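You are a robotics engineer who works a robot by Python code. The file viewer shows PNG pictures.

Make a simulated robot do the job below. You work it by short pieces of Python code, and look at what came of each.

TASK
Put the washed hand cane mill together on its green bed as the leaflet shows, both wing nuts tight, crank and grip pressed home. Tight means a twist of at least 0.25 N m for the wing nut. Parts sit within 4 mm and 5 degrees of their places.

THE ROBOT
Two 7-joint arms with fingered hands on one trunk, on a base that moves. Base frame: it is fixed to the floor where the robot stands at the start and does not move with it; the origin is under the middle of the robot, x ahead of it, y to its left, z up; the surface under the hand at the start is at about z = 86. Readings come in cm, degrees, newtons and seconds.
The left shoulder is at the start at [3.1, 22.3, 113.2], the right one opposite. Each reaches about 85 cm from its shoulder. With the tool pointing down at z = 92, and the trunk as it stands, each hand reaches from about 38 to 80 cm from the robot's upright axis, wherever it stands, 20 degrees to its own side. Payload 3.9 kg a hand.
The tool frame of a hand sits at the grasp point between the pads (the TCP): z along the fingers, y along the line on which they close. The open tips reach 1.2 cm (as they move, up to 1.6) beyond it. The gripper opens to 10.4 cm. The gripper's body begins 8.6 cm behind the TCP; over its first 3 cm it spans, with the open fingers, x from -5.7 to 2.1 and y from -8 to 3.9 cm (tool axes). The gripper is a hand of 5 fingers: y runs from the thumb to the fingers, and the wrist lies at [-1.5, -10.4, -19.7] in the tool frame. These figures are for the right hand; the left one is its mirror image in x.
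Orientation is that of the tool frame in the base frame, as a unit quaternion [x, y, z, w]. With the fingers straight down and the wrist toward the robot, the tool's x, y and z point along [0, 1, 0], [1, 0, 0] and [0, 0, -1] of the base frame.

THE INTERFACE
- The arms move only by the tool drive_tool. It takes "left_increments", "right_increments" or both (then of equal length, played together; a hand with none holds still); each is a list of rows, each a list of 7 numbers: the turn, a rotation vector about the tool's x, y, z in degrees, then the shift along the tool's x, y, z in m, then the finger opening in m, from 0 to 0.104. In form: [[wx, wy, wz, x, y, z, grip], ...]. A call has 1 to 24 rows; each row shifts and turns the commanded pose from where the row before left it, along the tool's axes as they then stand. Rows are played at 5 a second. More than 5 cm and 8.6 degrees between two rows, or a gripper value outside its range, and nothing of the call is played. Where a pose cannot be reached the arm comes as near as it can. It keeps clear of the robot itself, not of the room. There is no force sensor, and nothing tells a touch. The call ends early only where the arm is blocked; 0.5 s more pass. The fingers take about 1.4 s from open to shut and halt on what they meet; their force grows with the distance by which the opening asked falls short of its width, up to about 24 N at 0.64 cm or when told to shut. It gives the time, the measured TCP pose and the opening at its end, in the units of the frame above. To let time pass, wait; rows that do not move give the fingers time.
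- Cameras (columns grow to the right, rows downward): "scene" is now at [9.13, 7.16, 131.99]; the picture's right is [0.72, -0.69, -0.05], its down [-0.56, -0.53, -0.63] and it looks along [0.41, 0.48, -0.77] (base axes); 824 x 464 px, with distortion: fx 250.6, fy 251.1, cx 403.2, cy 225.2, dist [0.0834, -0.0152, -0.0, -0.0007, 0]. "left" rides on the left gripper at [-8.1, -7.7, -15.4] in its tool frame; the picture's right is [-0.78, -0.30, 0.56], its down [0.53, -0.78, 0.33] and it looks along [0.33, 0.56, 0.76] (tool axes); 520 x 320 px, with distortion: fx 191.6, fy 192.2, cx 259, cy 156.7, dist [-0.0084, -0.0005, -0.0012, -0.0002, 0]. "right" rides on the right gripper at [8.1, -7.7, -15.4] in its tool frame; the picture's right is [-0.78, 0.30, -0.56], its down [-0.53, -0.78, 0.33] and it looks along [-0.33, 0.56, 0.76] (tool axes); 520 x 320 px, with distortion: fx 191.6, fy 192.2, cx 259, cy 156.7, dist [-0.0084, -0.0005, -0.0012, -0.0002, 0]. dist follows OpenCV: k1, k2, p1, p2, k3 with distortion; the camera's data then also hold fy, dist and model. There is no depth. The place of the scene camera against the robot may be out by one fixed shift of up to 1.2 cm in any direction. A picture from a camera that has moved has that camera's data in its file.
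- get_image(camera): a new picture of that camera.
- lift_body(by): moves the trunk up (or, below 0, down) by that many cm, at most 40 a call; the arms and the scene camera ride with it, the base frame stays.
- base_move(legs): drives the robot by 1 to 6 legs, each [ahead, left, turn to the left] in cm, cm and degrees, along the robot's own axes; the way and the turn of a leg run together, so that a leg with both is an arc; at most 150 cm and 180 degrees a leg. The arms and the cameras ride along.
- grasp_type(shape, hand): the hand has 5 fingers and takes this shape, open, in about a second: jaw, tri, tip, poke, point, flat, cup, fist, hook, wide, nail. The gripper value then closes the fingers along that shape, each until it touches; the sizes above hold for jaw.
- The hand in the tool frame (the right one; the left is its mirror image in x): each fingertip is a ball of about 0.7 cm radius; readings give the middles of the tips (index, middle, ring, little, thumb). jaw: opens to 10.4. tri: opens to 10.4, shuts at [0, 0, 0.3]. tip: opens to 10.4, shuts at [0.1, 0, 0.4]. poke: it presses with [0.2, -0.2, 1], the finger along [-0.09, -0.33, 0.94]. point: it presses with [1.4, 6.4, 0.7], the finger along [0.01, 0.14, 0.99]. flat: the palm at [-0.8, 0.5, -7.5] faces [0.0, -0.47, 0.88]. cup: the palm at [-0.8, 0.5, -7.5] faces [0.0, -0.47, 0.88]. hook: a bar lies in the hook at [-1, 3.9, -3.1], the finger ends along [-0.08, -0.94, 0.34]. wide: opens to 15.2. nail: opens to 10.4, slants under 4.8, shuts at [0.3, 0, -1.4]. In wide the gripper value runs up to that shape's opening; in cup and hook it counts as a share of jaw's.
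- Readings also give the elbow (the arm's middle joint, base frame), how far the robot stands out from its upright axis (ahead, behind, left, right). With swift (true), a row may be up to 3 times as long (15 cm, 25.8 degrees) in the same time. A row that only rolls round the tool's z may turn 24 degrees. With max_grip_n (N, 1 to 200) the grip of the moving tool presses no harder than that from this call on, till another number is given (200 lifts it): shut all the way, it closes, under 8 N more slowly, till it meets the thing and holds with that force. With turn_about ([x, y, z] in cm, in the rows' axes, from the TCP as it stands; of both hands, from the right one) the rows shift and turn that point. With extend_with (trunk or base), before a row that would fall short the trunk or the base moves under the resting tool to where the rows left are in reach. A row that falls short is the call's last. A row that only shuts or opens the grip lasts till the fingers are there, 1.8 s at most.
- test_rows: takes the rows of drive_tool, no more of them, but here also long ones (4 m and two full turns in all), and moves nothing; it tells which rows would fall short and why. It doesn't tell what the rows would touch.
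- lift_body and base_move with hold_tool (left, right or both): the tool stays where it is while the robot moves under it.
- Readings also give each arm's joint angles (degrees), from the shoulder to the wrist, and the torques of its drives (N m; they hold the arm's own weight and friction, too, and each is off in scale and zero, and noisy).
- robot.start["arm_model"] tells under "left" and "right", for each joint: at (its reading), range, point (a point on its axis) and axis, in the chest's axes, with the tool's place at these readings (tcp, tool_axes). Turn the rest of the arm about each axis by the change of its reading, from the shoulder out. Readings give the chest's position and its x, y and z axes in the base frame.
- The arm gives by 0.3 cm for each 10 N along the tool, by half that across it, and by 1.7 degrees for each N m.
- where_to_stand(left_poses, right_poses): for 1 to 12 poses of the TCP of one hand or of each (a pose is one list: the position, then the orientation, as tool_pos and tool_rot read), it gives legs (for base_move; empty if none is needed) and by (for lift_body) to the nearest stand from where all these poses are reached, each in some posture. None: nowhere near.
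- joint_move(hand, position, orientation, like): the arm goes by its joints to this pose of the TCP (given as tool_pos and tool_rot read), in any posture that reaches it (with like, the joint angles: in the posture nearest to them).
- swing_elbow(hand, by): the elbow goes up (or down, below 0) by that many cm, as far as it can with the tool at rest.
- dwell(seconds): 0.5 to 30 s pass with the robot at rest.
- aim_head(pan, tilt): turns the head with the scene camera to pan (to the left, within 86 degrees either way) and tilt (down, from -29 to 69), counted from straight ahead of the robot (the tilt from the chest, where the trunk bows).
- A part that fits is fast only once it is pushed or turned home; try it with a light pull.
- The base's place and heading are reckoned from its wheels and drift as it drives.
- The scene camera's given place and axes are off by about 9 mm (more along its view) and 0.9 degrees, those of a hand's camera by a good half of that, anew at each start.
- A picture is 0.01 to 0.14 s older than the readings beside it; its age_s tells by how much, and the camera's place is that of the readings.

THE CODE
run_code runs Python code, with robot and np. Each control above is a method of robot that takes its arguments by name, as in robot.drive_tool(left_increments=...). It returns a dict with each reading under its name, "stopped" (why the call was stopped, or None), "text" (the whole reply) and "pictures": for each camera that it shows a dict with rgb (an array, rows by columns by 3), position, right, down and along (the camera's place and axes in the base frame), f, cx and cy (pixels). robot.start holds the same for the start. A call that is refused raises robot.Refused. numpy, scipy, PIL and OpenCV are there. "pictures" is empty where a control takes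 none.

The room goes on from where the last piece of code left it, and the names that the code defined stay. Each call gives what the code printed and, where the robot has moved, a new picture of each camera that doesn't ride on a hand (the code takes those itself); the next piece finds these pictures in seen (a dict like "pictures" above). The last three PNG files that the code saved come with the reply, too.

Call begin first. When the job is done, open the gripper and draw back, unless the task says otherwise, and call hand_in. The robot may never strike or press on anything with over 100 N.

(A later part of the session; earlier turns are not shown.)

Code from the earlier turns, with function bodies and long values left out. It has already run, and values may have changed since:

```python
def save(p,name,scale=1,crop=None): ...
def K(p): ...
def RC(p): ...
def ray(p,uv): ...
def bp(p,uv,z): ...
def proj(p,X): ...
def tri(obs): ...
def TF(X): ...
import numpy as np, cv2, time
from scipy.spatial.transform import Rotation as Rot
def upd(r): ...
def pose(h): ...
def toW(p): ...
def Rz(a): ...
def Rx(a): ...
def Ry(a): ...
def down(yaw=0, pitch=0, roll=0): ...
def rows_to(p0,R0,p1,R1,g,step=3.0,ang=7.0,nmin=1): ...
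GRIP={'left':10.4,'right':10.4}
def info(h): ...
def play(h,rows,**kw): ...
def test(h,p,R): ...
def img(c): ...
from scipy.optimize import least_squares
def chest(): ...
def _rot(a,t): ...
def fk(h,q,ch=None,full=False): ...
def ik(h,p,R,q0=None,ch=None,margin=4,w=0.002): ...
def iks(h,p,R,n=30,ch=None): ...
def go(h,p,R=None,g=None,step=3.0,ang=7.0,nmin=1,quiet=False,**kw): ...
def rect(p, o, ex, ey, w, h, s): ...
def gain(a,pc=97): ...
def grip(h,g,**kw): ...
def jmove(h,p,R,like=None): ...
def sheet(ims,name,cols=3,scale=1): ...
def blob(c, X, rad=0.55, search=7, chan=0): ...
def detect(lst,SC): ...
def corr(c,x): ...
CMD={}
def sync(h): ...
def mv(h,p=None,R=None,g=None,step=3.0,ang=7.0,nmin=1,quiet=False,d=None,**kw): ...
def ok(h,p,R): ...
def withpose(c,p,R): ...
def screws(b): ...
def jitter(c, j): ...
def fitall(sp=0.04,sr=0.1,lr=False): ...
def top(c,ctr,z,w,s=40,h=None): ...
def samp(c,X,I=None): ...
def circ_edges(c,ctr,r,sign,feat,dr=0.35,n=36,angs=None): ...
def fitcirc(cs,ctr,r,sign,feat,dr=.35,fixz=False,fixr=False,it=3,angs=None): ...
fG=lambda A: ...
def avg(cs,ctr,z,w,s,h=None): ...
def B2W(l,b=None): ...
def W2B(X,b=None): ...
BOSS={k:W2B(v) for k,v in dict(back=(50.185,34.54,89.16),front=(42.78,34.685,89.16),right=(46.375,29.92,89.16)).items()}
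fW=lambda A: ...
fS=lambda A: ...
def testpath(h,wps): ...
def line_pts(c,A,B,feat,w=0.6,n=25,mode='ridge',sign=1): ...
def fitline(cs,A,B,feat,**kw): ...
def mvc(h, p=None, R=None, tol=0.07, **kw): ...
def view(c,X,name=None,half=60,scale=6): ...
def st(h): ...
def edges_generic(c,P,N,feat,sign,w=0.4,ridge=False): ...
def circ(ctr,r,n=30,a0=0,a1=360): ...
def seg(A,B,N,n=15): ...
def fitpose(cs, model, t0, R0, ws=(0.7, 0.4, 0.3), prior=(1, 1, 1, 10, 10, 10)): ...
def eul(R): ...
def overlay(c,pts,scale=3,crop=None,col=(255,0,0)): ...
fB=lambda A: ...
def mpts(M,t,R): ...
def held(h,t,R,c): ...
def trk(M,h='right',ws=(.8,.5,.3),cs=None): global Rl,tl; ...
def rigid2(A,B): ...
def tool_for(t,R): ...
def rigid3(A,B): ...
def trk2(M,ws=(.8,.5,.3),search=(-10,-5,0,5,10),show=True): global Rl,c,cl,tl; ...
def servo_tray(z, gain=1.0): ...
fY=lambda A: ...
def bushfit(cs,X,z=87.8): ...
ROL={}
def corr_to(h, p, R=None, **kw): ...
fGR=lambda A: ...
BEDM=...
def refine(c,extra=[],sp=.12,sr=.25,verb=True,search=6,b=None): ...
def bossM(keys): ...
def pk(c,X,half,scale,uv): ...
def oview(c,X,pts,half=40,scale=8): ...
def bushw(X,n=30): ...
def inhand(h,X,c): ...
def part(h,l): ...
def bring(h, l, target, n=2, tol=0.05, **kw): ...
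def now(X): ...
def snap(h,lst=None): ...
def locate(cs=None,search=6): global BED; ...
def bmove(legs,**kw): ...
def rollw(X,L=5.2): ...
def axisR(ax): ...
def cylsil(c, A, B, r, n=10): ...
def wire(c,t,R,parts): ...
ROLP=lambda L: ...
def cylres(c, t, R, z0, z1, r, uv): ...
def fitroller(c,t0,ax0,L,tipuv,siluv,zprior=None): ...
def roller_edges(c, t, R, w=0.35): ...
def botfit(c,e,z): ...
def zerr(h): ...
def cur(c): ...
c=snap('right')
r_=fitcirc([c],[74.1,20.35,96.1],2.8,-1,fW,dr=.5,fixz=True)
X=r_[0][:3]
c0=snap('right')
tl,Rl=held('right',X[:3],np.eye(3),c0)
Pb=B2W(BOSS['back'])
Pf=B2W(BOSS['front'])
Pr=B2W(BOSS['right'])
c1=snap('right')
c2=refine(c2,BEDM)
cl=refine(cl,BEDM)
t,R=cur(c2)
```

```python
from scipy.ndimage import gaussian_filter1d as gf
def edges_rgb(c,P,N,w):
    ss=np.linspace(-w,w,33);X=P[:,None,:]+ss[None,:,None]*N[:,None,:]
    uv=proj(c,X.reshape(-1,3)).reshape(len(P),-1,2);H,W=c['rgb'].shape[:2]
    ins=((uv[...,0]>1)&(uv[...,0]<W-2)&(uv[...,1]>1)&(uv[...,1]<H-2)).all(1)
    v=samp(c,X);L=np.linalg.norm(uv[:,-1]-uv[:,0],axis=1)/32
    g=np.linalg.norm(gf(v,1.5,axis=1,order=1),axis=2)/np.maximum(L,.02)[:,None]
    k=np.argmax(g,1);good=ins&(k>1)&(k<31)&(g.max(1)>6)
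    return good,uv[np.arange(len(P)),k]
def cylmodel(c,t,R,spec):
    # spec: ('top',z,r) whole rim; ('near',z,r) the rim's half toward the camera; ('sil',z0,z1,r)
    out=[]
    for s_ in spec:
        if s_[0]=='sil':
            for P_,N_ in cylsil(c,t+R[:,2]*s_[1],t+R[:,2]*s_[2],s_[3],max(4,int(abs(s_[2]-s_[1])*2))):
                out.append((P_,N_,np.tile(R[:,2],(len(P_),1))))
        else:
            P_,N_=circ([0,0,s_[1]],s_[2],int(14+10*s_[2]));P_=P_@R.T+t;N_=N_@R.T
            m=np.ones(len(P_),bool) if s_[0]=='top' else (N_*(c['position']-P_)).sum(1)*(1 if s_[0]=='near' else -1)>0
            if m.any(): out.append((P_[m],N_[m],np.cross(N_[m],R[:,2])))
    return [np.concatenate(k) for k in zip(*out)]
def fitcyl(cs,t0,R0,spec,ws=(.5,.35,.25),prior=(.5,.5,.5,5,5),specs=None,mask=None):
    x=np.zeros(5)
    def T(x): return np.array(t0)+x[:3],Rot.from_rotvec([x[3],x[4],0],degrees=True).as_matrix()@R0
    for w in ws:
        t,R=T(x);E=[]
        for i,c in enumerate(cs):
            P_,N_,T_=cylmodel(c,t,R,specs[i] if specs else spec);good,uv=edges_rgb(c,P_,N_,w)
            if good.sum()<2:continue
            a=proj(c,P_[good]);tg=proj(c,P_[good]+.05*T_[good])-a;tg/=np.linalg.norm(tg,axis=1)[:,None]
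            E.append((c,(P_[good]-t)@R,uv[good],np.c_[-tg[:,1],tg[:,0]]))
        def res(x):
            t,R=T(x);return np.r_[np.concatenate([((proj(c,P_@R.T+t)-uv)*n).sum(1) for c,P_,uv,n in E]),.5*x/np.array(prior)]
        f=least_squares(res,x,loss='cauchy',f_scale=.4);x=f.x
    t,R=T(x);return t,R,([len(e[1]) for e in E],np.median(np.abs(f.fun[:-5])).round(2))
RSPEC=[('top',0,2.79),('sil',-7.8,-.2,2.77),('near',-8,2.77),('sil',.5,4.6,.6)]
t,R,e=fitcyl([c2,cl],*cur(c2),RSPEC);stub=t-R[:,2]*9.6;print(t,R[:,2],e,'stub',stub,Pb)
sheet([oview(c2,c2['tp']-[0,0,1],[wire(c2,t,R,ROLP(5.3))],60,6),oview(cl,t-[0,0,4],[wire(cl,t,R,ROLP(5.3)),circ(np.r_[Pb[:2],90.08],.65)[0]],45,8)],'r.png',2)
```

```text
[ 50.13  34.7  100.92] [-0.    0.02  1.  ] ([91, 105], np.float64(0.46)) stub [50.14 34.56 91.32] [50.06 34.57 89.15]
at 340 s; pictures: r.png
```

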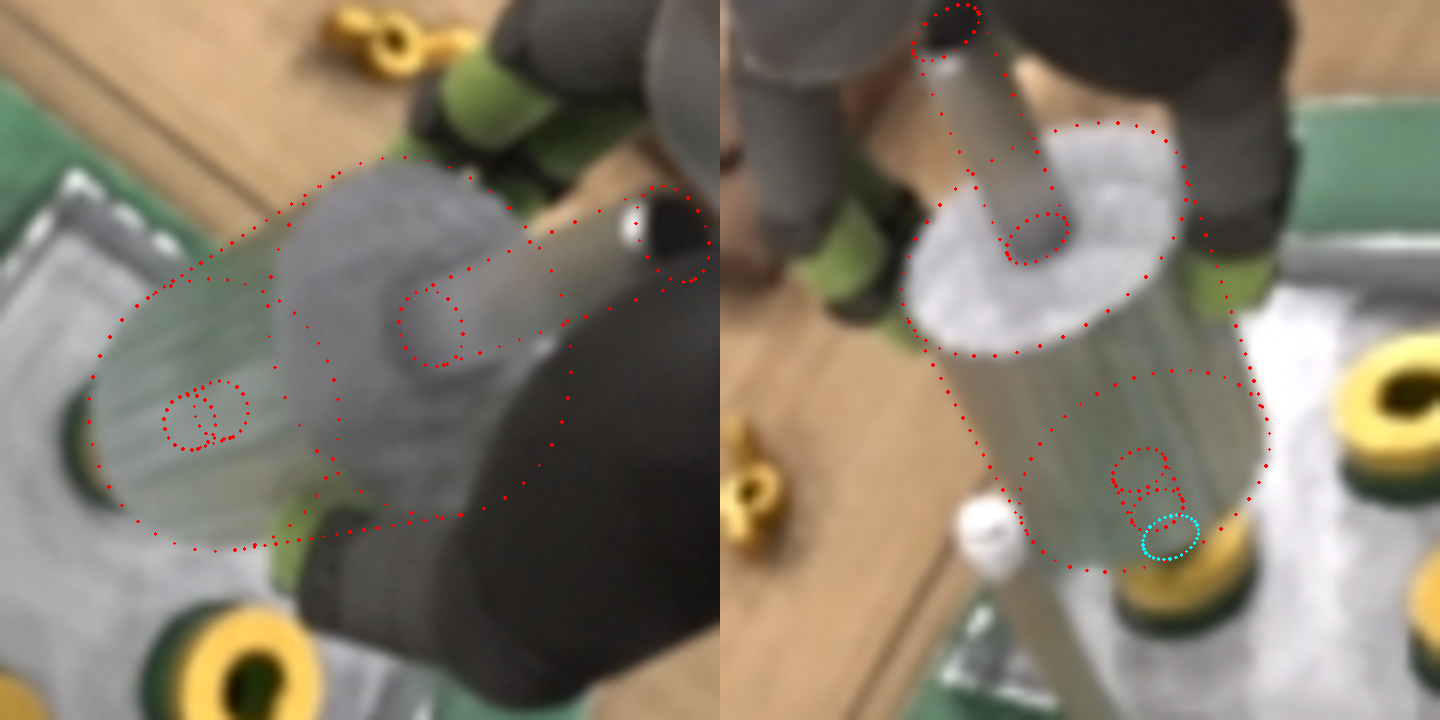

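```python
tl,Rl=held('right',t,R,c2)
mv('right',d=[-.08,0.02,-.8],step=.4)
mv('right',d=[0,0,-1.0],step=.25);st('right')
```

```text
right p=[49.92 34.44 98.9 ] yaw,pitch,roll=[ 4.8 -0.  -0.2] g=4.37 q=[70.3, 13.4, -84.8, 107.9, 34.7, -94.0, 84.7] elbow=[ 39.   2. 116.] err [-0.06 -0.15 -0.3 ] [-0.2  0.  -0.2]
right p=[49.96 34.55 98.01] yaw,pitch,roll=[ 4.9 -0.1 -0.3] g=4.37 q=[69.4, 13.3, -85.6, 107.4, 33.6, -93.2, 85.0] elbow=[ 39.   2. 116.] err [-0.02 -0.04 -0.19] [-0.3  0.  -0.1]
right p=[49.96 34.55 98.01] yaw,pitch,roll=[ 4.9 -0.1 -0.3] g=4.37 q=[69.4, 13.3, -85.6, 107.4, 33.6, -93.2, 85.0] elbow=[ 39.   2. 116.] tips [[0.8, 3.12, 0.41], [-0.89, 2.95, 0.38], [-2.47, -0.41, -6.56], [-3.65, -0.46, -7.07], [0.07, -3.25, 0.32]] tq [12.99, -2.04, 6.88, 2.62, -1.6, 0.17, 0.13]
at 342 s; pictures: scene
```

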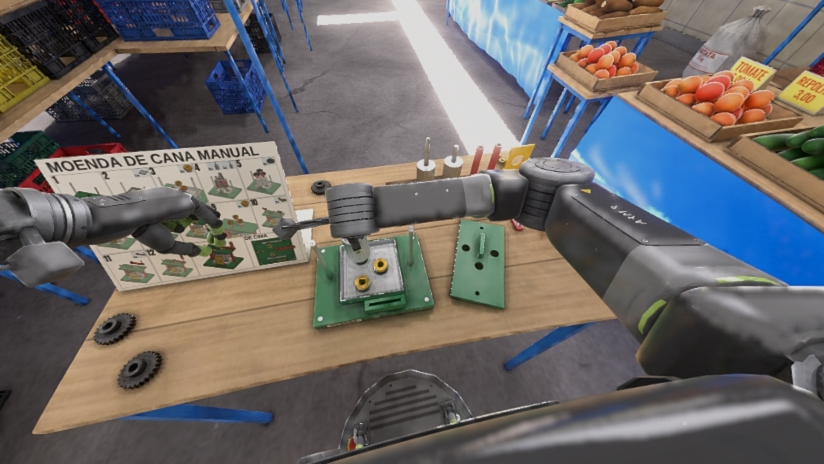

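```python
mv('right',d=[0,0,-.8],step=.25);st('right')
mv('right',d=[0,0,-.45],step=.25);st('right')
c2=refine(snap('right'),BEDM);cl=refine(snap('left'),BEDM)
t,R,e=fitcyl([c2,cl],*cur(c2),RSPEC);print(t,R[:,2],e)
```

```text
right p=[49.93 34.58 97.19] yaw,pitch,roll=[ 4.8 -0.1 -0.3] g=4.34 q=[68.6, 13.4, -86.1, 106.9, 32.6, -92.4, 85.0] elbow=[ 39.   2. 115.] err [-0.05 -0.01 -0.21] [-0.3  0.  -0.2]
right p=[49.93 34.58 97.19] yaw,pitch,roll=[ 4.8 -0.1 -0.3] g=4.34 q=[68.6, 13.4, -86.1, 106.9, 32.6, -92.4, 85.0] elbow=[ 39.   2. 115.] tips [[0.8, 3.12, 0.41], [-0.89, 2.95, 0.38], [-2.47, -0.41, -6.56], [-3.65, -0.46, -7.07], [0.07, -3.25, 0.32]] tq [12.95, -1.37, 7.49, 2.93, -1.5, 0.26, 0.05]
right p=[50.04 34.5  96.96] yaw,pitch,roll=[ 4.9  0.1 -0.2] g=4.34 q=[68.9, 13.4, -86.8, 106.8, 32.6, -91.9, 85.5] elbow=[ 39.   2. 115.] err [ 0.06 -0.09  0.01] [-0.2 -0.1 -0.1]
right p=[50.04 34.5  96.96] yaw,pitch,roll=[ 4.9  0.1 -0.2] g=4.34 q=[68.9, 13.4, -86.8, 106.8, 32.6, -91.9, 85.5] elbow=[ 39.   2. 115.] tips [[0.8, 3.12, 0.41], [-0.89, 2.95, 0.38], [-2.47, -0.41, -6.56], [-3.65, -0.46, -7.07], [-0.01, -3.28, 0.29]] tq [11.38, -1.41, 5.54, 2.98, -0.75, 0.31, 0.1]
 refine right 1 screws [ 0.05  0.13  0.04 -0.09 -0.01 -0.17] res [0.1]
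 refine left 3 screws [-0.15 -0.07  0.01  0.03 -0.06  0.05] res [0.3 0.1 0.3]
[50.01 34.81 98.21] [-0.    0.02  1.  ] ([90, 103], np.float64(0.48))
at 344 s; pictures: scene
```

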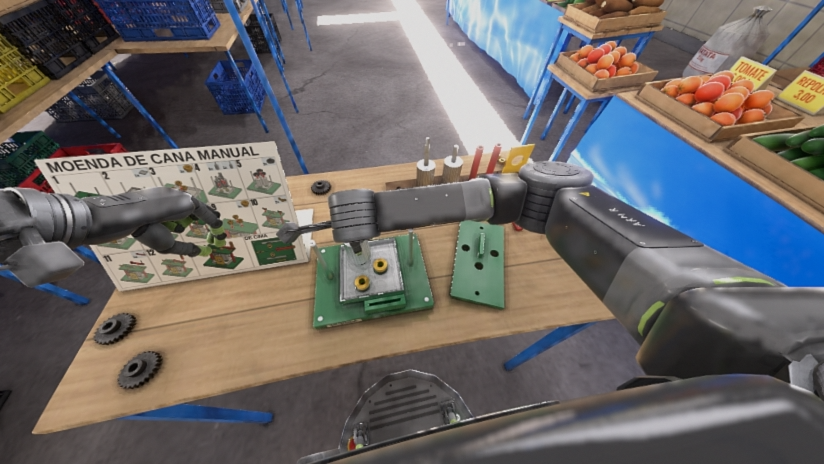

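```python
grip('right',7.2)
mv('right',d=[0,0,11],step=1.5)
c=refine(snap('right'),BEDM);cl=refine(snap('left'),BEDM)
t,R,e=fitcyl([c,cl],np.r_[Pb[:2],98.15],np.eye(3),RSPEC);print('placed',t,R[:,2],e)
R3=now(ROL['R3'][:3])
mv('right',[62,12,112],down(10),quiet=True)
mv('right',[R3[0],R3[1],109],down(15),g=7.2)
mv('right',[R3[0],R3[1],103.5],down(15))
c=snap('right');r_=fitcirc([c],[R3[0],R3[1],96.1],2.8,-1,fW,dr=.5,fixz=True);print(r_);X=r_[0][:3]
bring('right',np.zeros(3),np.r_[X[:2],94.8],step=1.2)
c=snap('right');st('right');save(oview(c,X,[wire(c,X,np.eye(3),ROLP(5.3))],80,4.5),'r.png')
```

```text
right p=[ 49.86  34.65 107.63] yaw,pitch,roll=[ 4.8 -0.  -0.2] g=7.22 q=[80.9, 12.5, -79.6, 109.9, 46.7, -99.7, 84.6] elbow=[ 41.   3. 122.] err [-0.12  0.06 -0.32] [-0.2  0.  -0.2]
 refine right 2 screws [-0.03 -0.08  0.   -0.16  0.08 -0.03] res [0.1 0. ]
 refine left 4 screws [-0.08 -0.11 -0.01  0.05  0.07 -0.08] res [0.4 0.2 0.1 0.4]
placed [50.01 34.57 98.12] [-0.01 -0.    1.  ] ([102, 105], np.float64(0.28))
right p=[ 73.71   3.25 108.9 ] yaw,pitch,roll=[15.  -0.1  0.1] g=7.22 q=[80.6, 37.3, -68.0, 63.0, 70.4, -64.2, 9.1] elbow=[ 36. -11. 124.] err [-0.04 -0.1  -0.1 ] [ 0.1  0.1 -0. ]
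right p=[ 73.61   3.4  103.26] yaw,pitch,roll=[15.  -0.1  0.1] g=7.22 q=[76.5, 37.6, -70.8, 62.8, 69.7, -58.0, 9.8] elbow=[ 36. -11. 121.] err [-0.14  0.05 -0.24] [ 0.1  0.1 -0. ]
(array([73.93,  3.31, 96.1 ,  2.79]), np.float64(0.028610368125476793))
at [73.95  3.35 94.83] off [0.02 0.04 0.03]
right p=[73.95  3.35 94.83] yaw,pitch,roll=[15.  -0.1  0.1] g=7.22 q=[68.7, 34.4, -70.6, 56.2, 67.9, -49.1, 6.4] elbow=[ 35. -10. 117.] tips [[0.94, 4.24, 0.41], [-0.95, 4.32, 0.4], [-2.45, -0.69, -5.5], [-3.69, -0.8, -6.17], [0.09, -4.47, 0.3]] tq [14.19, 2.45, 4.62, 2.37, -0.02, 0.59, -0.05]
at 356 s; pictures: scene, r.png
```

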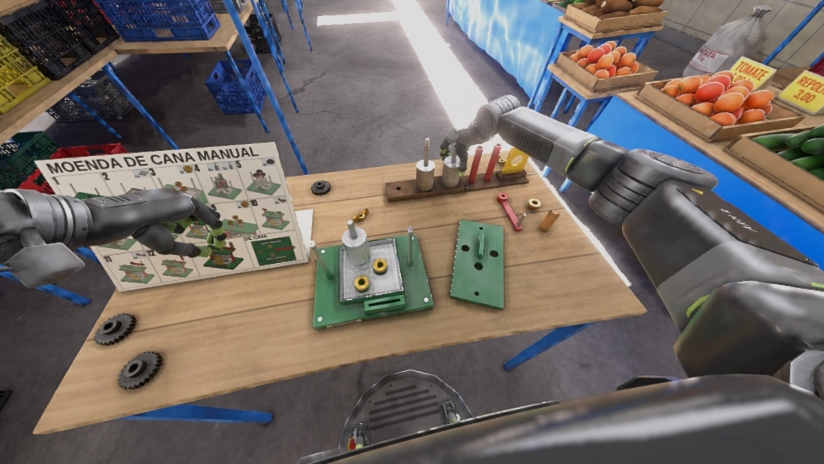

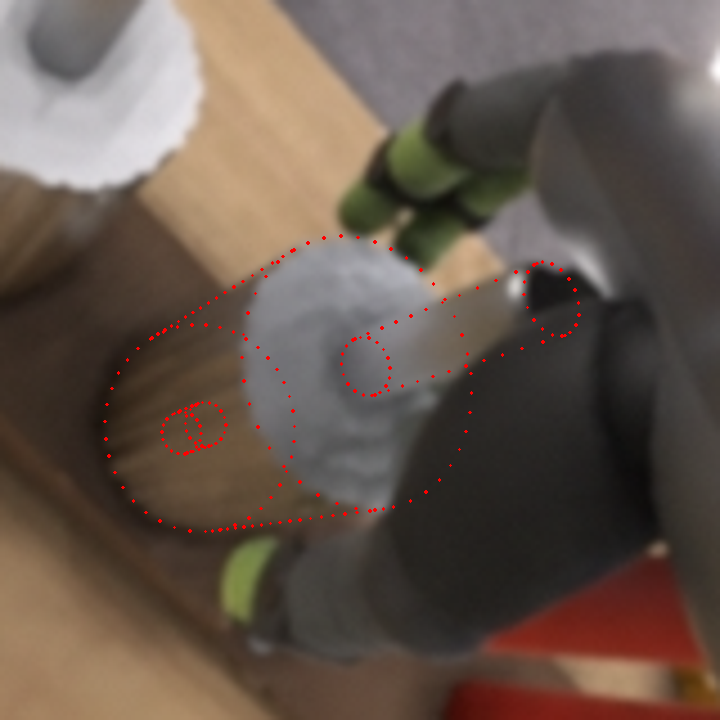

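```python
print(testpath('right',[([74,3.3,102],down(15)),([62,10,113],down(30)),([Pf[0],Pf[1],113],down(75)),([Pf[0],Pf[1],97],down(75))]))
grip('right',5.9);grip('right',0); st('right'); c0=snap('right')
tl,Rl=held('right',X[:3],np.eye(3),c0)
mv('right',d=[0,0,5],step=.7); c1=snap('right');st('right')
t,R,e=fitcyl([c1],*cur(c1),RSPEC,prior=(.3,.3,.2,3,3));print(t,R[:,2],e)
save(oview(c1,c1['tp']-[0,0,1],[wire(c1,*cur(c1),ROLP(5.3))],60,5),'r.png')
```

```text
8 every row is in reach
True
right p=[73.99  3.09 94.91] yaw,pitch,roll=[15.  -0.1  0.1] g=4.37 q=[68.7, 34.5, -70.6, 56.3, 67.9, -49.2, 6.5] elbow=[ 35.  -9. 118.] tips [[0.82, 2.99, 0.45], [-0.9, 2.78, 0.39], [-2.44, -0.7, -6.2], [-3.62, -0.83, -6.81], [0.06, -3.24, 0.31]] tq [15.23, 1.12, 4.78, 2.73, 0.01, 0.59, 0.09]
right p=[74.05  3.09 99.71] yaw,pitch,roll=[15.  -0.1  0.1] g=4.3 q=[73.4, 36.6, -71.2, 60.5, 69.1, -54.2, 8.7] elbow=[ 36. -11. 120.] err [-0.   -0.11 -0.31] [ 0.1  0.1 -0. ]
right p=[74.05  3.09 99.71] yaw,pitch,roll=[15.  -0.1  0.1] g=4.3 q=[73.4, 36.6, -71.2, 60.5, 69.1, -54.2, 8.7] elbow=[ 36. -11. 120.] tips [[0.82, 2.99, 0.45], [-1.03, 2.79, 0.44], [-2.47, -0.47, -6.53], [-3.77, -0.67, -6.95], [0.06, -3.24, 0.31]] tq [17.86, 1.2, 6.99, 2.48, -0.09, 0.93, 0.13]
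[ 73.98   3.46 100.65] [-0.    0.02  1.  ] ([91], np.float64(0.68))
at 361 s; pictures: scene, r.png
```

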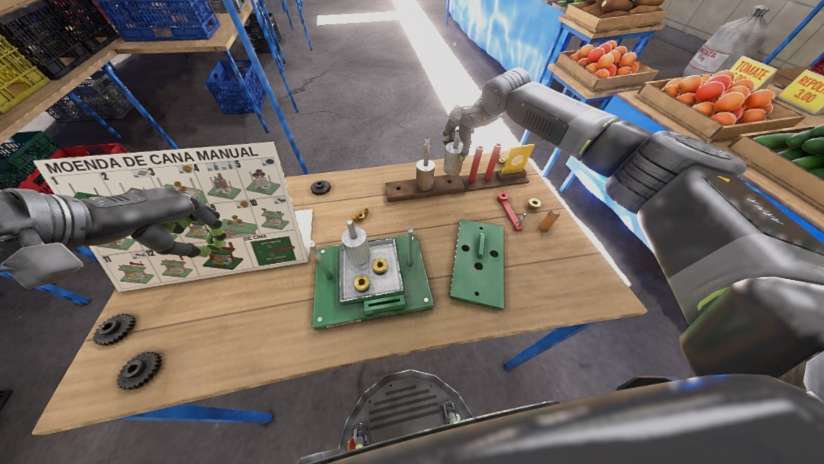

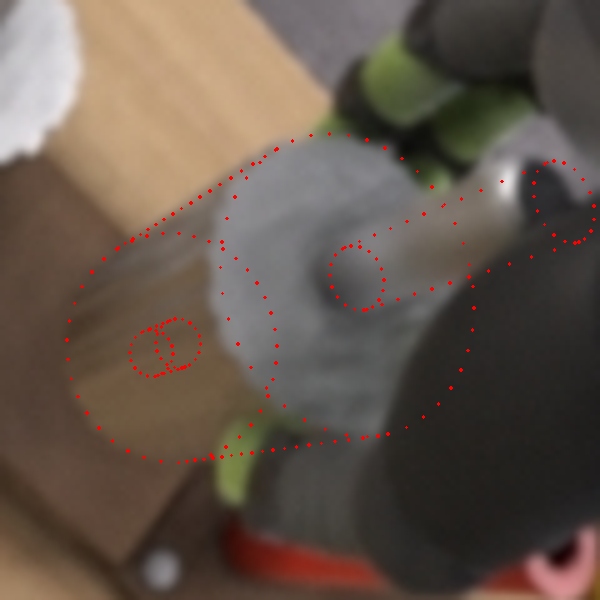

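```python
tl,Rl=held('right',t,R,c1)
mv('right',[62,5,108],down(25),step=2.5,quiet=True)
c1=snap('right');t,R,e=fitcyl([c1],*cur(c1),RSPEC,prior=(.3,.3,.2,3,3));print(held('right',t,R,c1)[0],tl,e)
mv('right',[50,15,113.5],down(45),step=2.5,quiet=True)
mv('right',[Pf[0],Pf[1],113.5],down(75),step=2.5)
mv('right',[Pf[0],Pf[1],100],down(75),step=2); c2=snap('right');cl=snap('left');st('right')
c2=refine(c2,BEDM);cl=refine(cl,BEDM)
t,R,e=fitcyl([c2,cl],*cur(c2),RSPEC);stub=t-R[:,2]*9.6;print(t,R[:,2],e,'stub',stub,Pf)
sheet([oview(c2,c2['tp']-[0,0,1],[wire(c2,t,R,ROLP(5.3))],60,6),oview(cl,t-[0,0,4],[wire(cl,t,R,ROLP(5.3)),circ(np.r_[Pf[:2],90.08],.65)[0]],60,6)],'r.png',2)
```

```text
[ 0.31 -0.19 -1.1 ] [ 0.37  0.03 -0.94] ([94], np.float64(0.61))
right p=[ 42.6   34.76 113.28] yaw,pitch,roll=[74.7  0.1 -0.1] g=4.15 q=[83.1, 25.1, -71.0, 115.6, 81.5, -71.3, 15.2] elbow=[ 39.  -5. 124.] err [-0.06  0.04 -0.22] [ 0.1 -0.1 -0.3]
right p=[42.71 34.49 99.78] yaw,pitch,roll=[74.7 -0.1 -0.1] g=4.15 q=[69.5, 27.2, -81.2, 115.1, 65.5, -60.6, 12.5] elbow=[ 37.  -6. 117.] err [ 0.05 -0.23 -0.22] [-0.1 -0.1 -0.3]
right p=[42.71 34.49 99.78] yaw,pitch,roll=[74.7 -0.1 -0.1] g=4.15 q=[69.5, 27.2, -81.2, 115.1, 65.5, -60.6, 12.5] elbow=[ 37.  -6. 117.] tips [[0.85, 2.97, 0.41], [-1.01, 2.71, 0.47], [-2.47, -0.47, -6.53], [-3.77, -0.67, -6.95], [-0.12, -3.29, 0.33]] tq [12.2, -0.26, 7.65, 3.06, -0.2, 0.97, 0.05]
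 refine right 1 screws [-0.07 -0.01 -0.11  0.    0.06  0.04] res [0.2]
 refine left 3 screws [-0.16 -0.12 -0.01  0.08 -0.03  0.02] res [0.4 0.1 0.3]
[ 42.07  34.75 100.99] [-0.06  0.02  1.  ] ([94, 98], np.float64(0.62)) stub [42.61 34.52 91.41] [42.66 34.72 89.15]
at 370 s; pictures: scene, r.png
```

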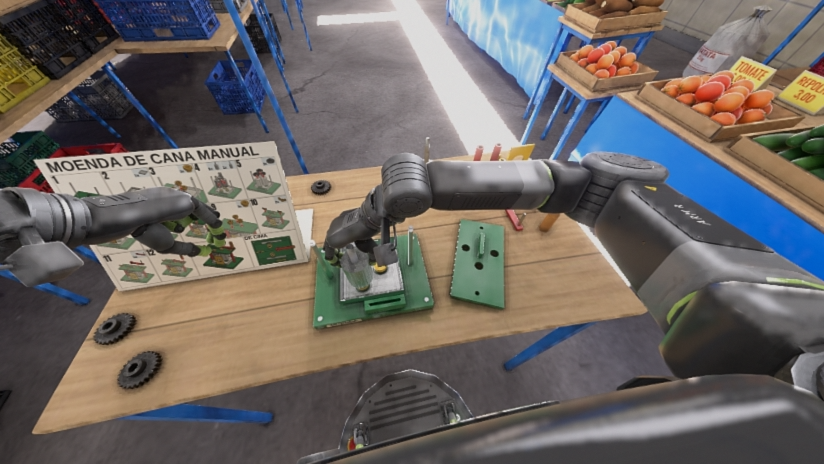

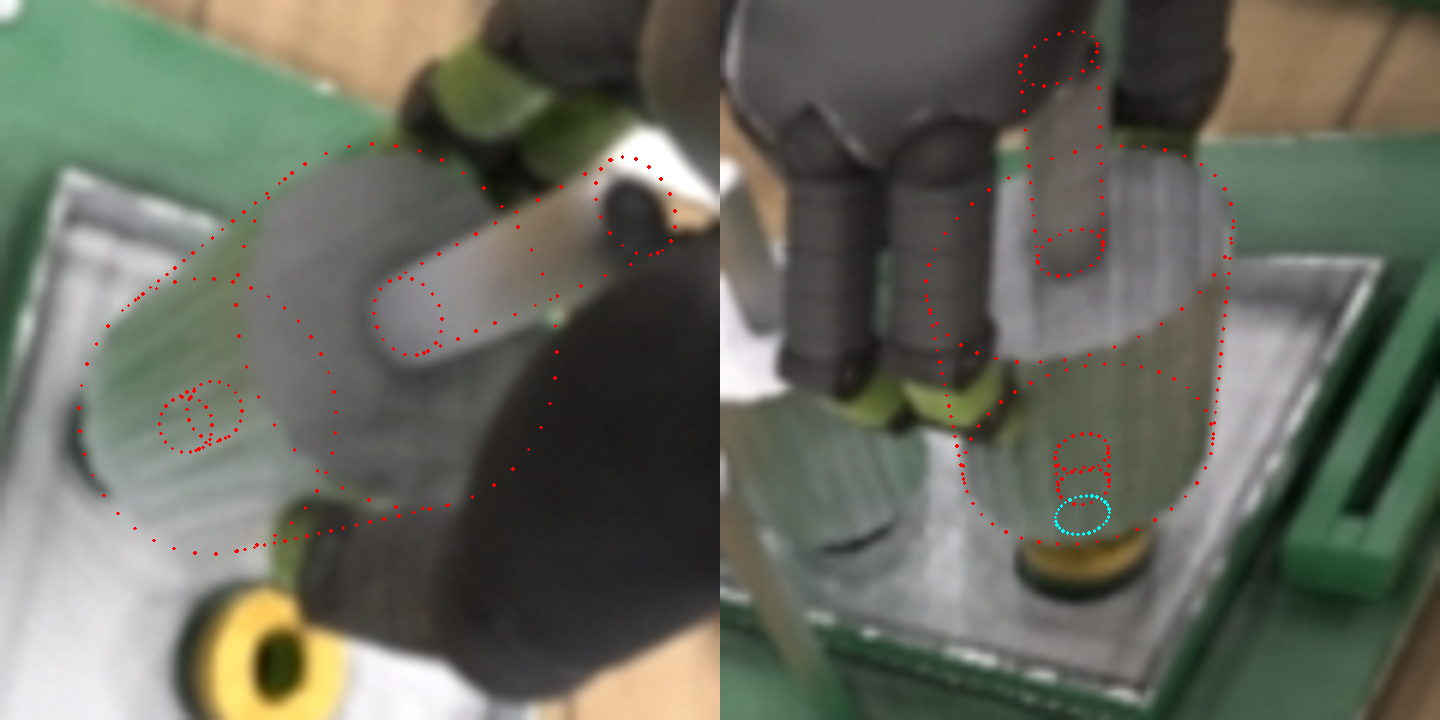

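```python
def align_axis(h,t,R,ref,target,step=.6,ang=2):
    # turn the held part upright about the point ref, and bring ref to target
    p0,R0=CMD[h];Q=axisR(R[:,2]).T
    mv(h,Q@(p0-ref)+target,Q@R0,step=step,ang=ang)
tl,Rl=held('right',t,R,c2)
align_axis('right',t,R,stub,np.r_[Pf[:2],90.5])
c2=refine(snap('right'),BEDM);cl=refine(snap('left'),BEDM)
t,R,e=fitcyl([c2,cl],*cur(c2),RSPEC);stub=t-R[:,2]*9.6;print(t,R[:,2],e,'stub',stub,Pf)
mv('right',d=np.r_[(Pf-stub)[:2],-.15],nmin=1,quiet=True)
mv('right',d=[0,0,-.85],step=.25);st('right')
sheet([oview(c2,c2['tp']-[0,0,1],[wire(c2,t,R,ROLP(5.3))],60,6),oview(cl,t-[0,0,4],[wire(cl,t,R,ROLP(5.3)),circ(np.r_[Pf[:2],90.08],.65)[0]],60,6)],'r.png',2)
```

```text
right p=[43.17 34.76 98.92] yaw,pitch,roll=[75.   0.4  3.4] g=4.15 q=[68.1, 27.6, -80.6, 111.6, 69.8, -58.4, 8.5] elbow=[ 37.  -6. 116.] err [-0.01  0.04 -0.16] [-0.1  0.  -0. ]
 refine right 1 screws [-0.09 -0.12 -0.01 -0.01 -0.12 -0.04] res [0.7]
 refine left 3 screws [-0.15 -0.11 -0.    0.08  0.01  0.03] res [0.3 0.2 0.3]
[42.75 34.6  99.99] [-0.01  0.    1.  ] ([94, 104], np.float64(0.57)) stub [42.85 34.59 90.39] [42.66 34.72 89.15]
right p=[42.92 34.78 97.89] yaw,pitch,roll=[74.8  0.4  3.3] g=4.12 q=[67.0, 27.5, -81.2, 111.5, 68.3, -57.7, 8.6] elbow=[ 37.  -6. 115.] err [-0.07 -0.07 -0.19] [-0.1 -0.1 -0.1]
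right p=[42.92 34.78 97.89] yaw,pitch,roll=[74.8  0.4  3.3] g=4.12 q=[67.0, 27.5, -81.2, 111.5, 68.3, -57.7, 8.6] elbow=[ 37.  -6. 115.] tips [[0.85, 2.97, 0.41], [-0.9, 2.74, 0.39], [-2.47, -0.47, -6.53], [-3.77, -0.67, -6.95], [-0.12, -3.29, 0.33]] tq [11.98, -1.35, 7.3, 3.03, 0.14, 1.09, 0.13]
at 372 s; pictures: scene, r.png
```

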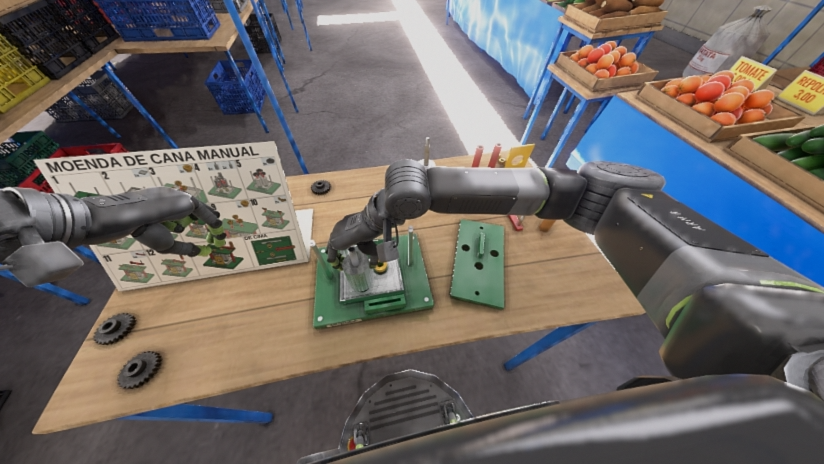

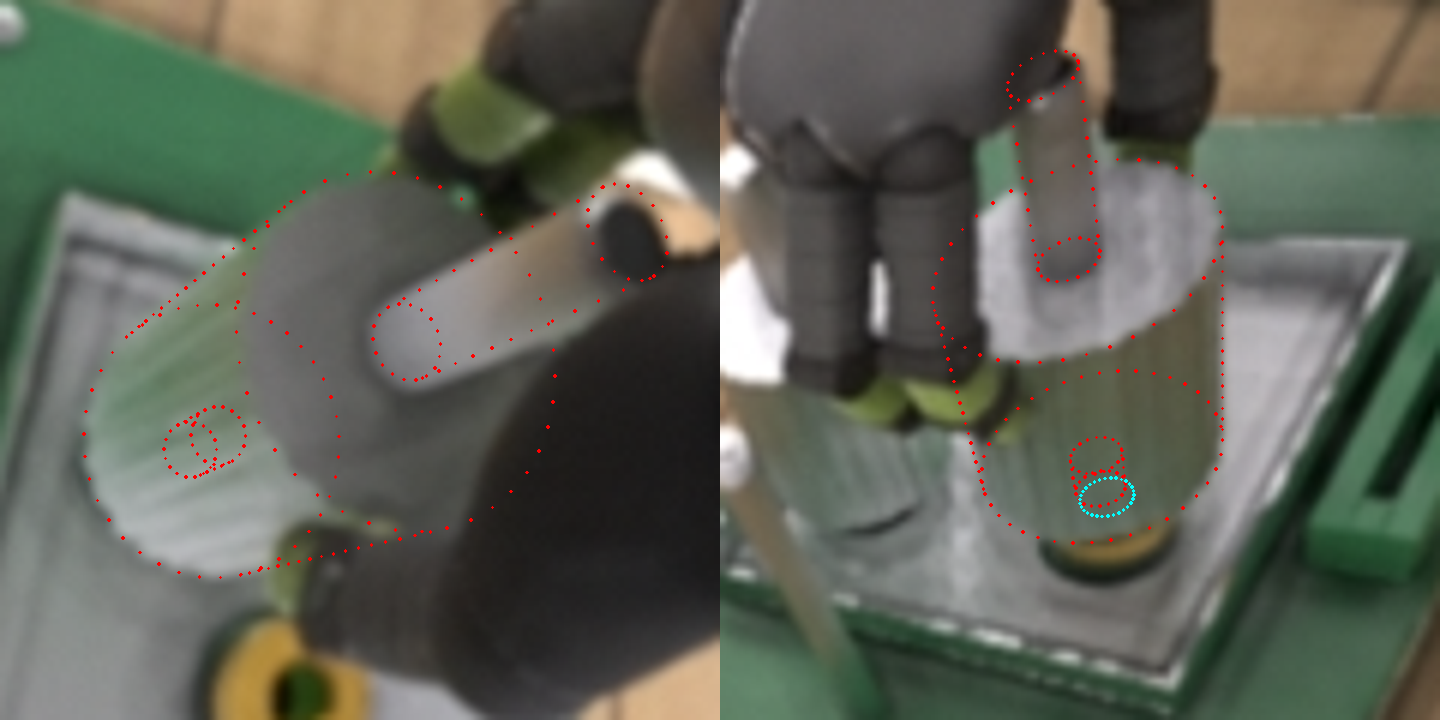

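```python
mv('right',d=[0,0,-1.05],step=.3);st('right')
grip('right',6.6)
mv('right',d=[0,0,11],step=1.5)
c=refine(snap('right'),BEDM);cl=refine(snap('left'),BEDM)
for P_ in (Pf,Pb):
    t,R,e=fitcyl([c,cl],np.r_[P_[:2],98.15],np.eye(3),RSPEC);print('placed',t,R[:,2],e,P_)
mv('right',[52,20,114],down(30),quiet=True)
R2=now(ROL['R2'][:3])
mv('right',[70,9,112],down(0),g=2.6);W4=[snap('right')]
mv('right',[R2[0],R2[1],108],down(0));snap('right',W4)
r_=fitcirc(W4,[R2[0],R2[1],96.1],2.8,-1,fW,dr=.5,fixz=True);print(r_);X=r_[0][:3]
sheet([oview(k,X+[0,0,5],[wire(k,X,np.eye(3),[(0,7,.6),(7,8.7,.5),(-8,0,2.8)])],50,8) for k in W4],'r.png',2)
```

```text
right p=[42.94 34.79 97.05] yaw,pitch,roll=[74.8  0.4  3.3] g=4.13 q=[66.1, 27.3, -81.7, 110.8, 67.5, -56.9, 8.1] elbow=[ 37.  -6. 115.] err [-0.05 -0.05  0.02] [-0.1 -0.1 -0.1]
right p=[42.94 34.79 97.05] yaw,pitch,roll=[74.8  0.4  3.3] g=4.13 q=[66.1, 27.3, -81.7, 110.8, 67.5, -56.9, 8.1] elbow=[ 37.  -6. 115.] tips [[0.85, 2.97, 0.41], [-0.9, 2.74, 0.39], [-2.47, -0.47, -6.53], [-3.77, -0.67, -6.95], [-0.12, -3.29, 0.33]] tq [10.57, -1.8, 6.09, 3.14, 0.22, 0.83, 0.18]
right p=[ 43.    34.77 107.76] yaw,pitch,roll=[74.8  0.5  3.5] g=6.54 q=[77.4, 26.7, -74.7, 113.9, 79.4, -65.7, 12.0] elbow=[ 39.  -6. 121.] err [ 0.   -0.07 -0.27] [ 0.   0.1 -0.1]
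 refine right 2 screws [ 0.   -0.07 -0.03  0.04 -0.04 -0.09] res [0.1 0.1]
 refine left 3 screws [-0.11 -0.12  0.01  0.06  0.05 -0.02] res [0.5 0.3 0.4]
placed [42.64 34.77 98.24] [0.01 0.01 1.  ] ([102, 102], np.float64(0.35)) [42.66 34.72 89.15]
placed [49.99 34.67 98.24] [-0.  0.  1.] ([57, 106], np.float64(0.31)) [50.06 34.57 89.15]
right p=[ 69.98   9.   111.72] yaw,pitch,roll=[ 0.2  0.1 -0.1] g=2.67 q=[85.1, 37.2, -73.0, 80.1, 58.9, -75.1, 42.1] elbow=[ 36. -11. 125.] err [-0.02 -0.   -0.28] [-0.1 -0.1  0.2]
right p=[ 73.88  11.73 107.67] yaw,pitch,roll=[ 0.2  0.  -0.3] g=2.67 q=[83.1, 28.9, -75.7, 67.8, 56.8, -68.6, 40.4] elbow=[ 38.  -7. 124.] err [-0.01 -0.1  -0.33] [-0.3 -0.   0.2]
(array([73.86, 11.93, 96.1 ,  2.8 ]), np.float64(0.03706915665096755))
at 383 s; pictures: scene, r.png
```

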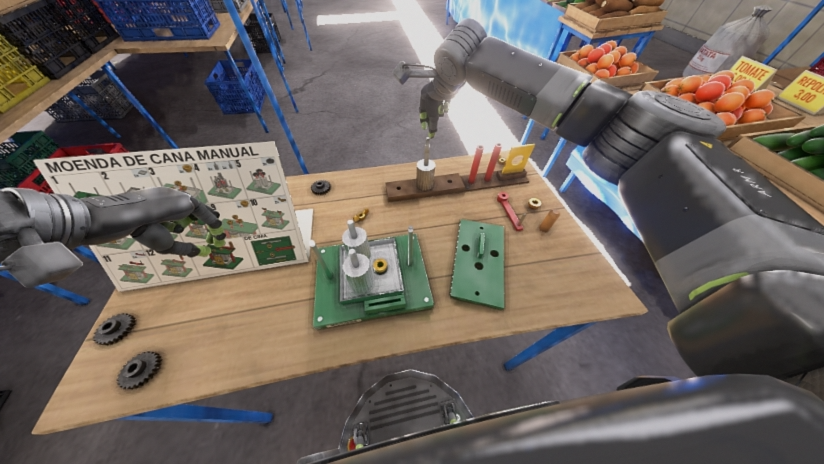

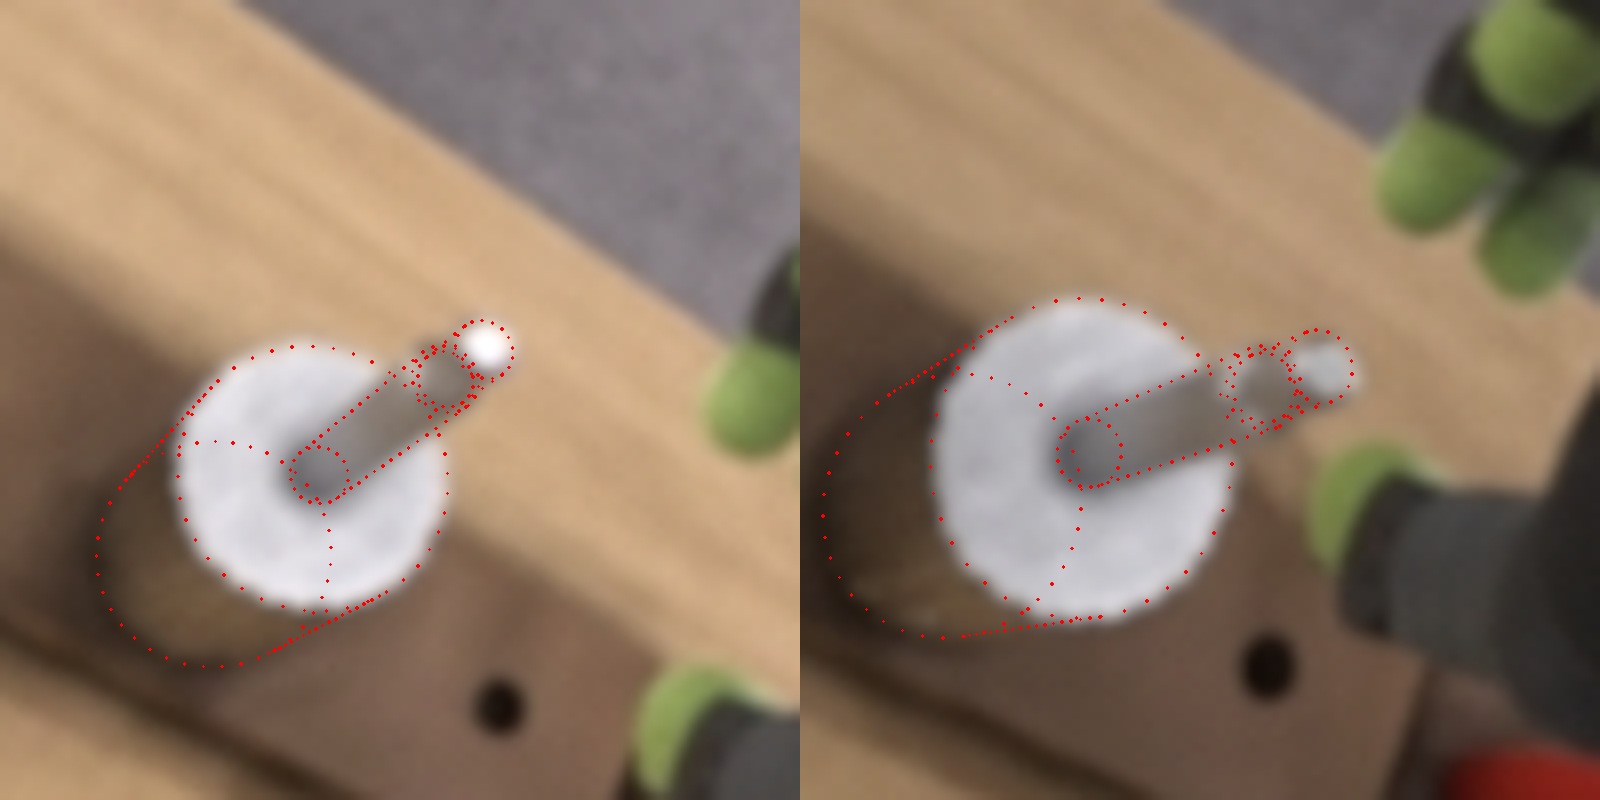

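```python
def shape(h,sh,g=10.4):
    upd(robot.grasp_type(shape=sh,hand=h));GRIP[h]=10.4
    if g!=10.4: grip(h,g)
mv('right',d=[0,0,2],quiet=True)
shape('right','tip',2.6)
ROL2=[(0,7,.6),(7,9,.45),(-8,0,2.8),(-9.6,-8,.6)]
bring('right',np.zeros(3),np.r_[X[:2]+[.03,-.03],102.3],step=1.2)
c=snap('right');st('right')
grip('right',0);st('right');c0=snap('right');tl,Rl=held('right',X[:3],np.eye(3),c0)
mv('right',d=[0,0,1.1],step=.4);c1=snap('right');st('right')
upd(robot.dwell(seconds=10));c2=snap('right');st('right')
sheet([oview(k,k['tp']-[0,0,3],[wire(k,*cur(k),ROL2)],50,7) for k in (c,c0,c1,c2)],'r.png',2)
```

```text
at [ 73.91  11.83 102.25] off [ 0.02 -0.07 -0.05]
right p=[ 73.91  11.83 102.25] yaw,pitch,roll=[ 0.1  0.1 -0.2] g=2.43 q=[77.6, 28.3, -75.8, 66.8, 52.7, -64.1, 41.9] elbow=[ 38.  -6. 121.] tips [[0.02, 2.02, 0.32], [-0.87, -0.39, -4.7], [-2.5, -0.7, -5.58], [-3.6, -0.78, -6.14], [0.04, -2.11, 0.26]] tq [14.64, -0.69, 5.31, 1.62, -0.18, 0.38, -0.01]
right p=[ 73.87  11.89 102.25] yaw,pitch,roll=[ 0.2  0.1 -0.2] g=0.67 q=[77.5, 28.4, -75.8, 67.3, 52.5, -64.2, 42.1] elbow=[ 38.  -6. 121.] tips [[0.2, 1.12, 0.46], [-0.96, -0.42, -5.34], [-2.49, -0.69, -6.19], [-3.62, -0.77, -6.75], [0.05, -1.11, 0.27]] tq [15.31, 0.18, 5.6, 2.18, -0.15, 0.38, 0.0]
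right p=[ 73.95  11.89 103.42] yaw,pitch,roll=[ 0.2  0.1 -0.2] g=0.58 q=[78.8, 28.7, -76.3, 67.5, 53.7, -64.8, 42.0] elbow=[ 38.  -7. 122.] err [ 0.14 -0.13 -0.15] [-0.2 -0.1  0.2]
right p=[ 73.95  11.89 103.42] yaw,pitch,roll=[ 0.2  0.1 -0.2] g=0.58 q=[78.8, 28.7, -76.3, 67.5, 53.7, -64.8, 42.0] elbow=[ 38.  -7. 122.] tips [[0.15, 1.0, 0.4], [-0.68, -0.22, -5.92], [-2.49, -0.46, -6.51], [-3.63, -0.58, -7.12], [0.14, -1.18, 0.25]] tq [18.24, 0.25, 7.1, 1.7, -0.77, 0.71, 0.01]
right p=[ 73.96  11.9  103.41] yaw,pitch,roll=[ 0.2  0.1 -0.2] g=0.57 q=[78.8, 28.7, -76.3, 67.6, 53.6, -64.8, 42.1] elbow=[ 38.  -7. 122.] tips [[0.15, 1.0, 0.4], [-0.68, -0.22, -5.92], [-2.49, -0.46, -6.51], [-3.63, -0.58, -7.12], [0.02, -1.13, 0.32]] tq [17.98, 0.58, 7.19, 1.96, -0.86, 0.73, 0.11]
at 403 s; pictures: scene, r.png
```

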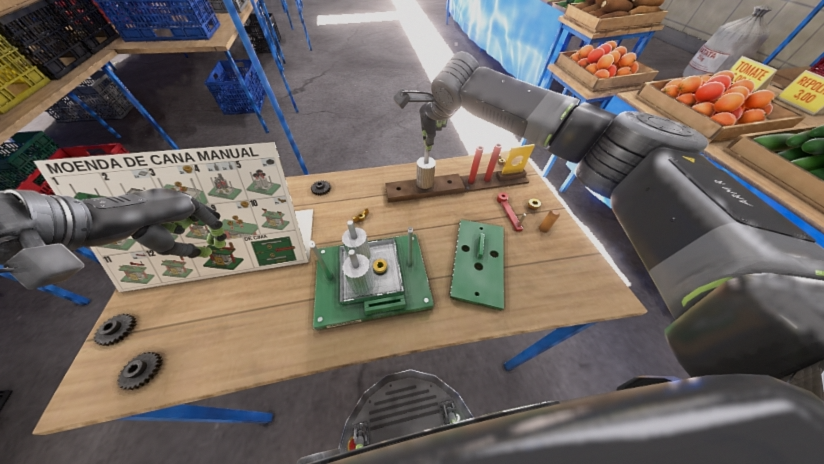

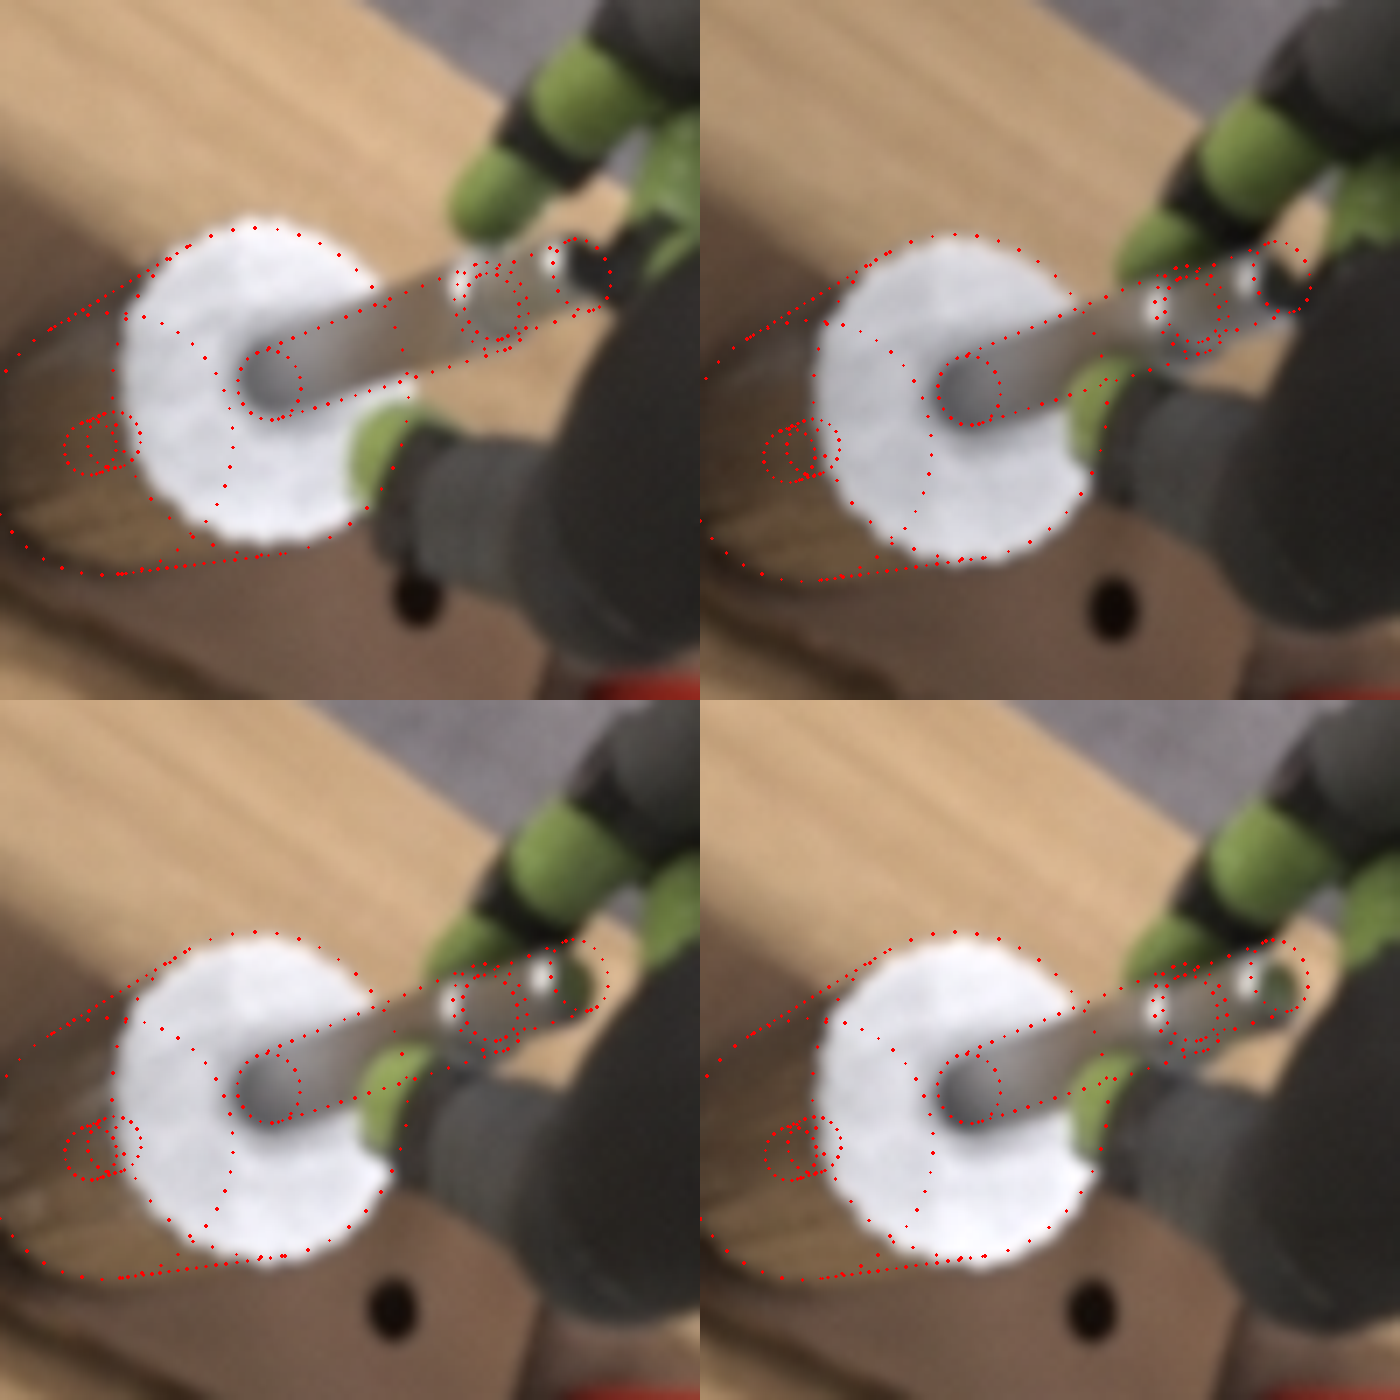

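```python
RSPEC2=[('top',0,2.79),('sil',-7.8,-.2,2.77),('near',-8,2.77),('sil',.5,4.6,.6)]
mv('right',d=[0,0,4.3],step=.7,quiet=True)
mv('right',[60,23,107.7],down(5),step=1.6,quiet=True)
mv('right',[46.3,28.6,107.5],down(15),step=1.2);upd(robot.dwell(seconds=1));st('right')
c2=refine(snap('right'),BEDM);cl=refine(snap('left'),BEDM)
t,R,e=fitcyl([c2,cl],*cur(c2),RSPEC2);stub=t-R[:,2]*9.6;print(t,R[:,2],e,'stub',stub,Pr)
sheet([oview(c2,c2['tp']-[0,0,6],[wire(c2,t,R,ROL2)],60,6),oview(cl,t-[0,0,1],[wire(cl,t,R,ROL2),circ(np.r_[Pr[:2],90.08],.65)[0]],60,6)],'r.png',2)
```

```text
right p=[ 46.27  28.46 107.22] yaw,pitch,roll=[14.9 -0.2 -0.1] g=0.55 q=[79.6, 26.8, -78.9, 125.5, 49.2, -94.2, 77.9] elbow=[ 39.  -6. 122.] err [-0.03 -0.14 -0.28] [-0.2  0.2 -0.1]
right p=[ 46.27  28.47 107.23] yaw,pitch,roll=[14.9 -0.2 -0.1] g=0.55 q=[79.6, 26.8, -78.9, 125.5, 49.3, -94.2, 77.9] elbow=[ 39.  -6. 122.] tips [[0.1, 0.94, 0.45], [-0.77, -0.27, -5.9], [-2.49, -0.46, -6.51], [-3.63, -0.58, -7.12], [-0.1, -1.11, 0.19]] tq [12.55, -0.08, 7.16, 0.83, -1.46, 0.23, 0.06]
 refine right 3 screws [-0.06  0.1  -0.02 -0.05  0.06 -0.08] res [0.1 0.1 0.2]
 refine left 3 screws [-0.17 -0.12 -0.02  0.09 -0.04  0.08] res [0.3 0.1 0.3]
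[ 46.09  28.29 100.88] [0.03 0.02 1.  ] ([102, 106], np.float64(0.39)) stub [45.79 28.06 91.29] [46.25 29.95 89.15]
at 412 s; pictures: scene, r.png
```

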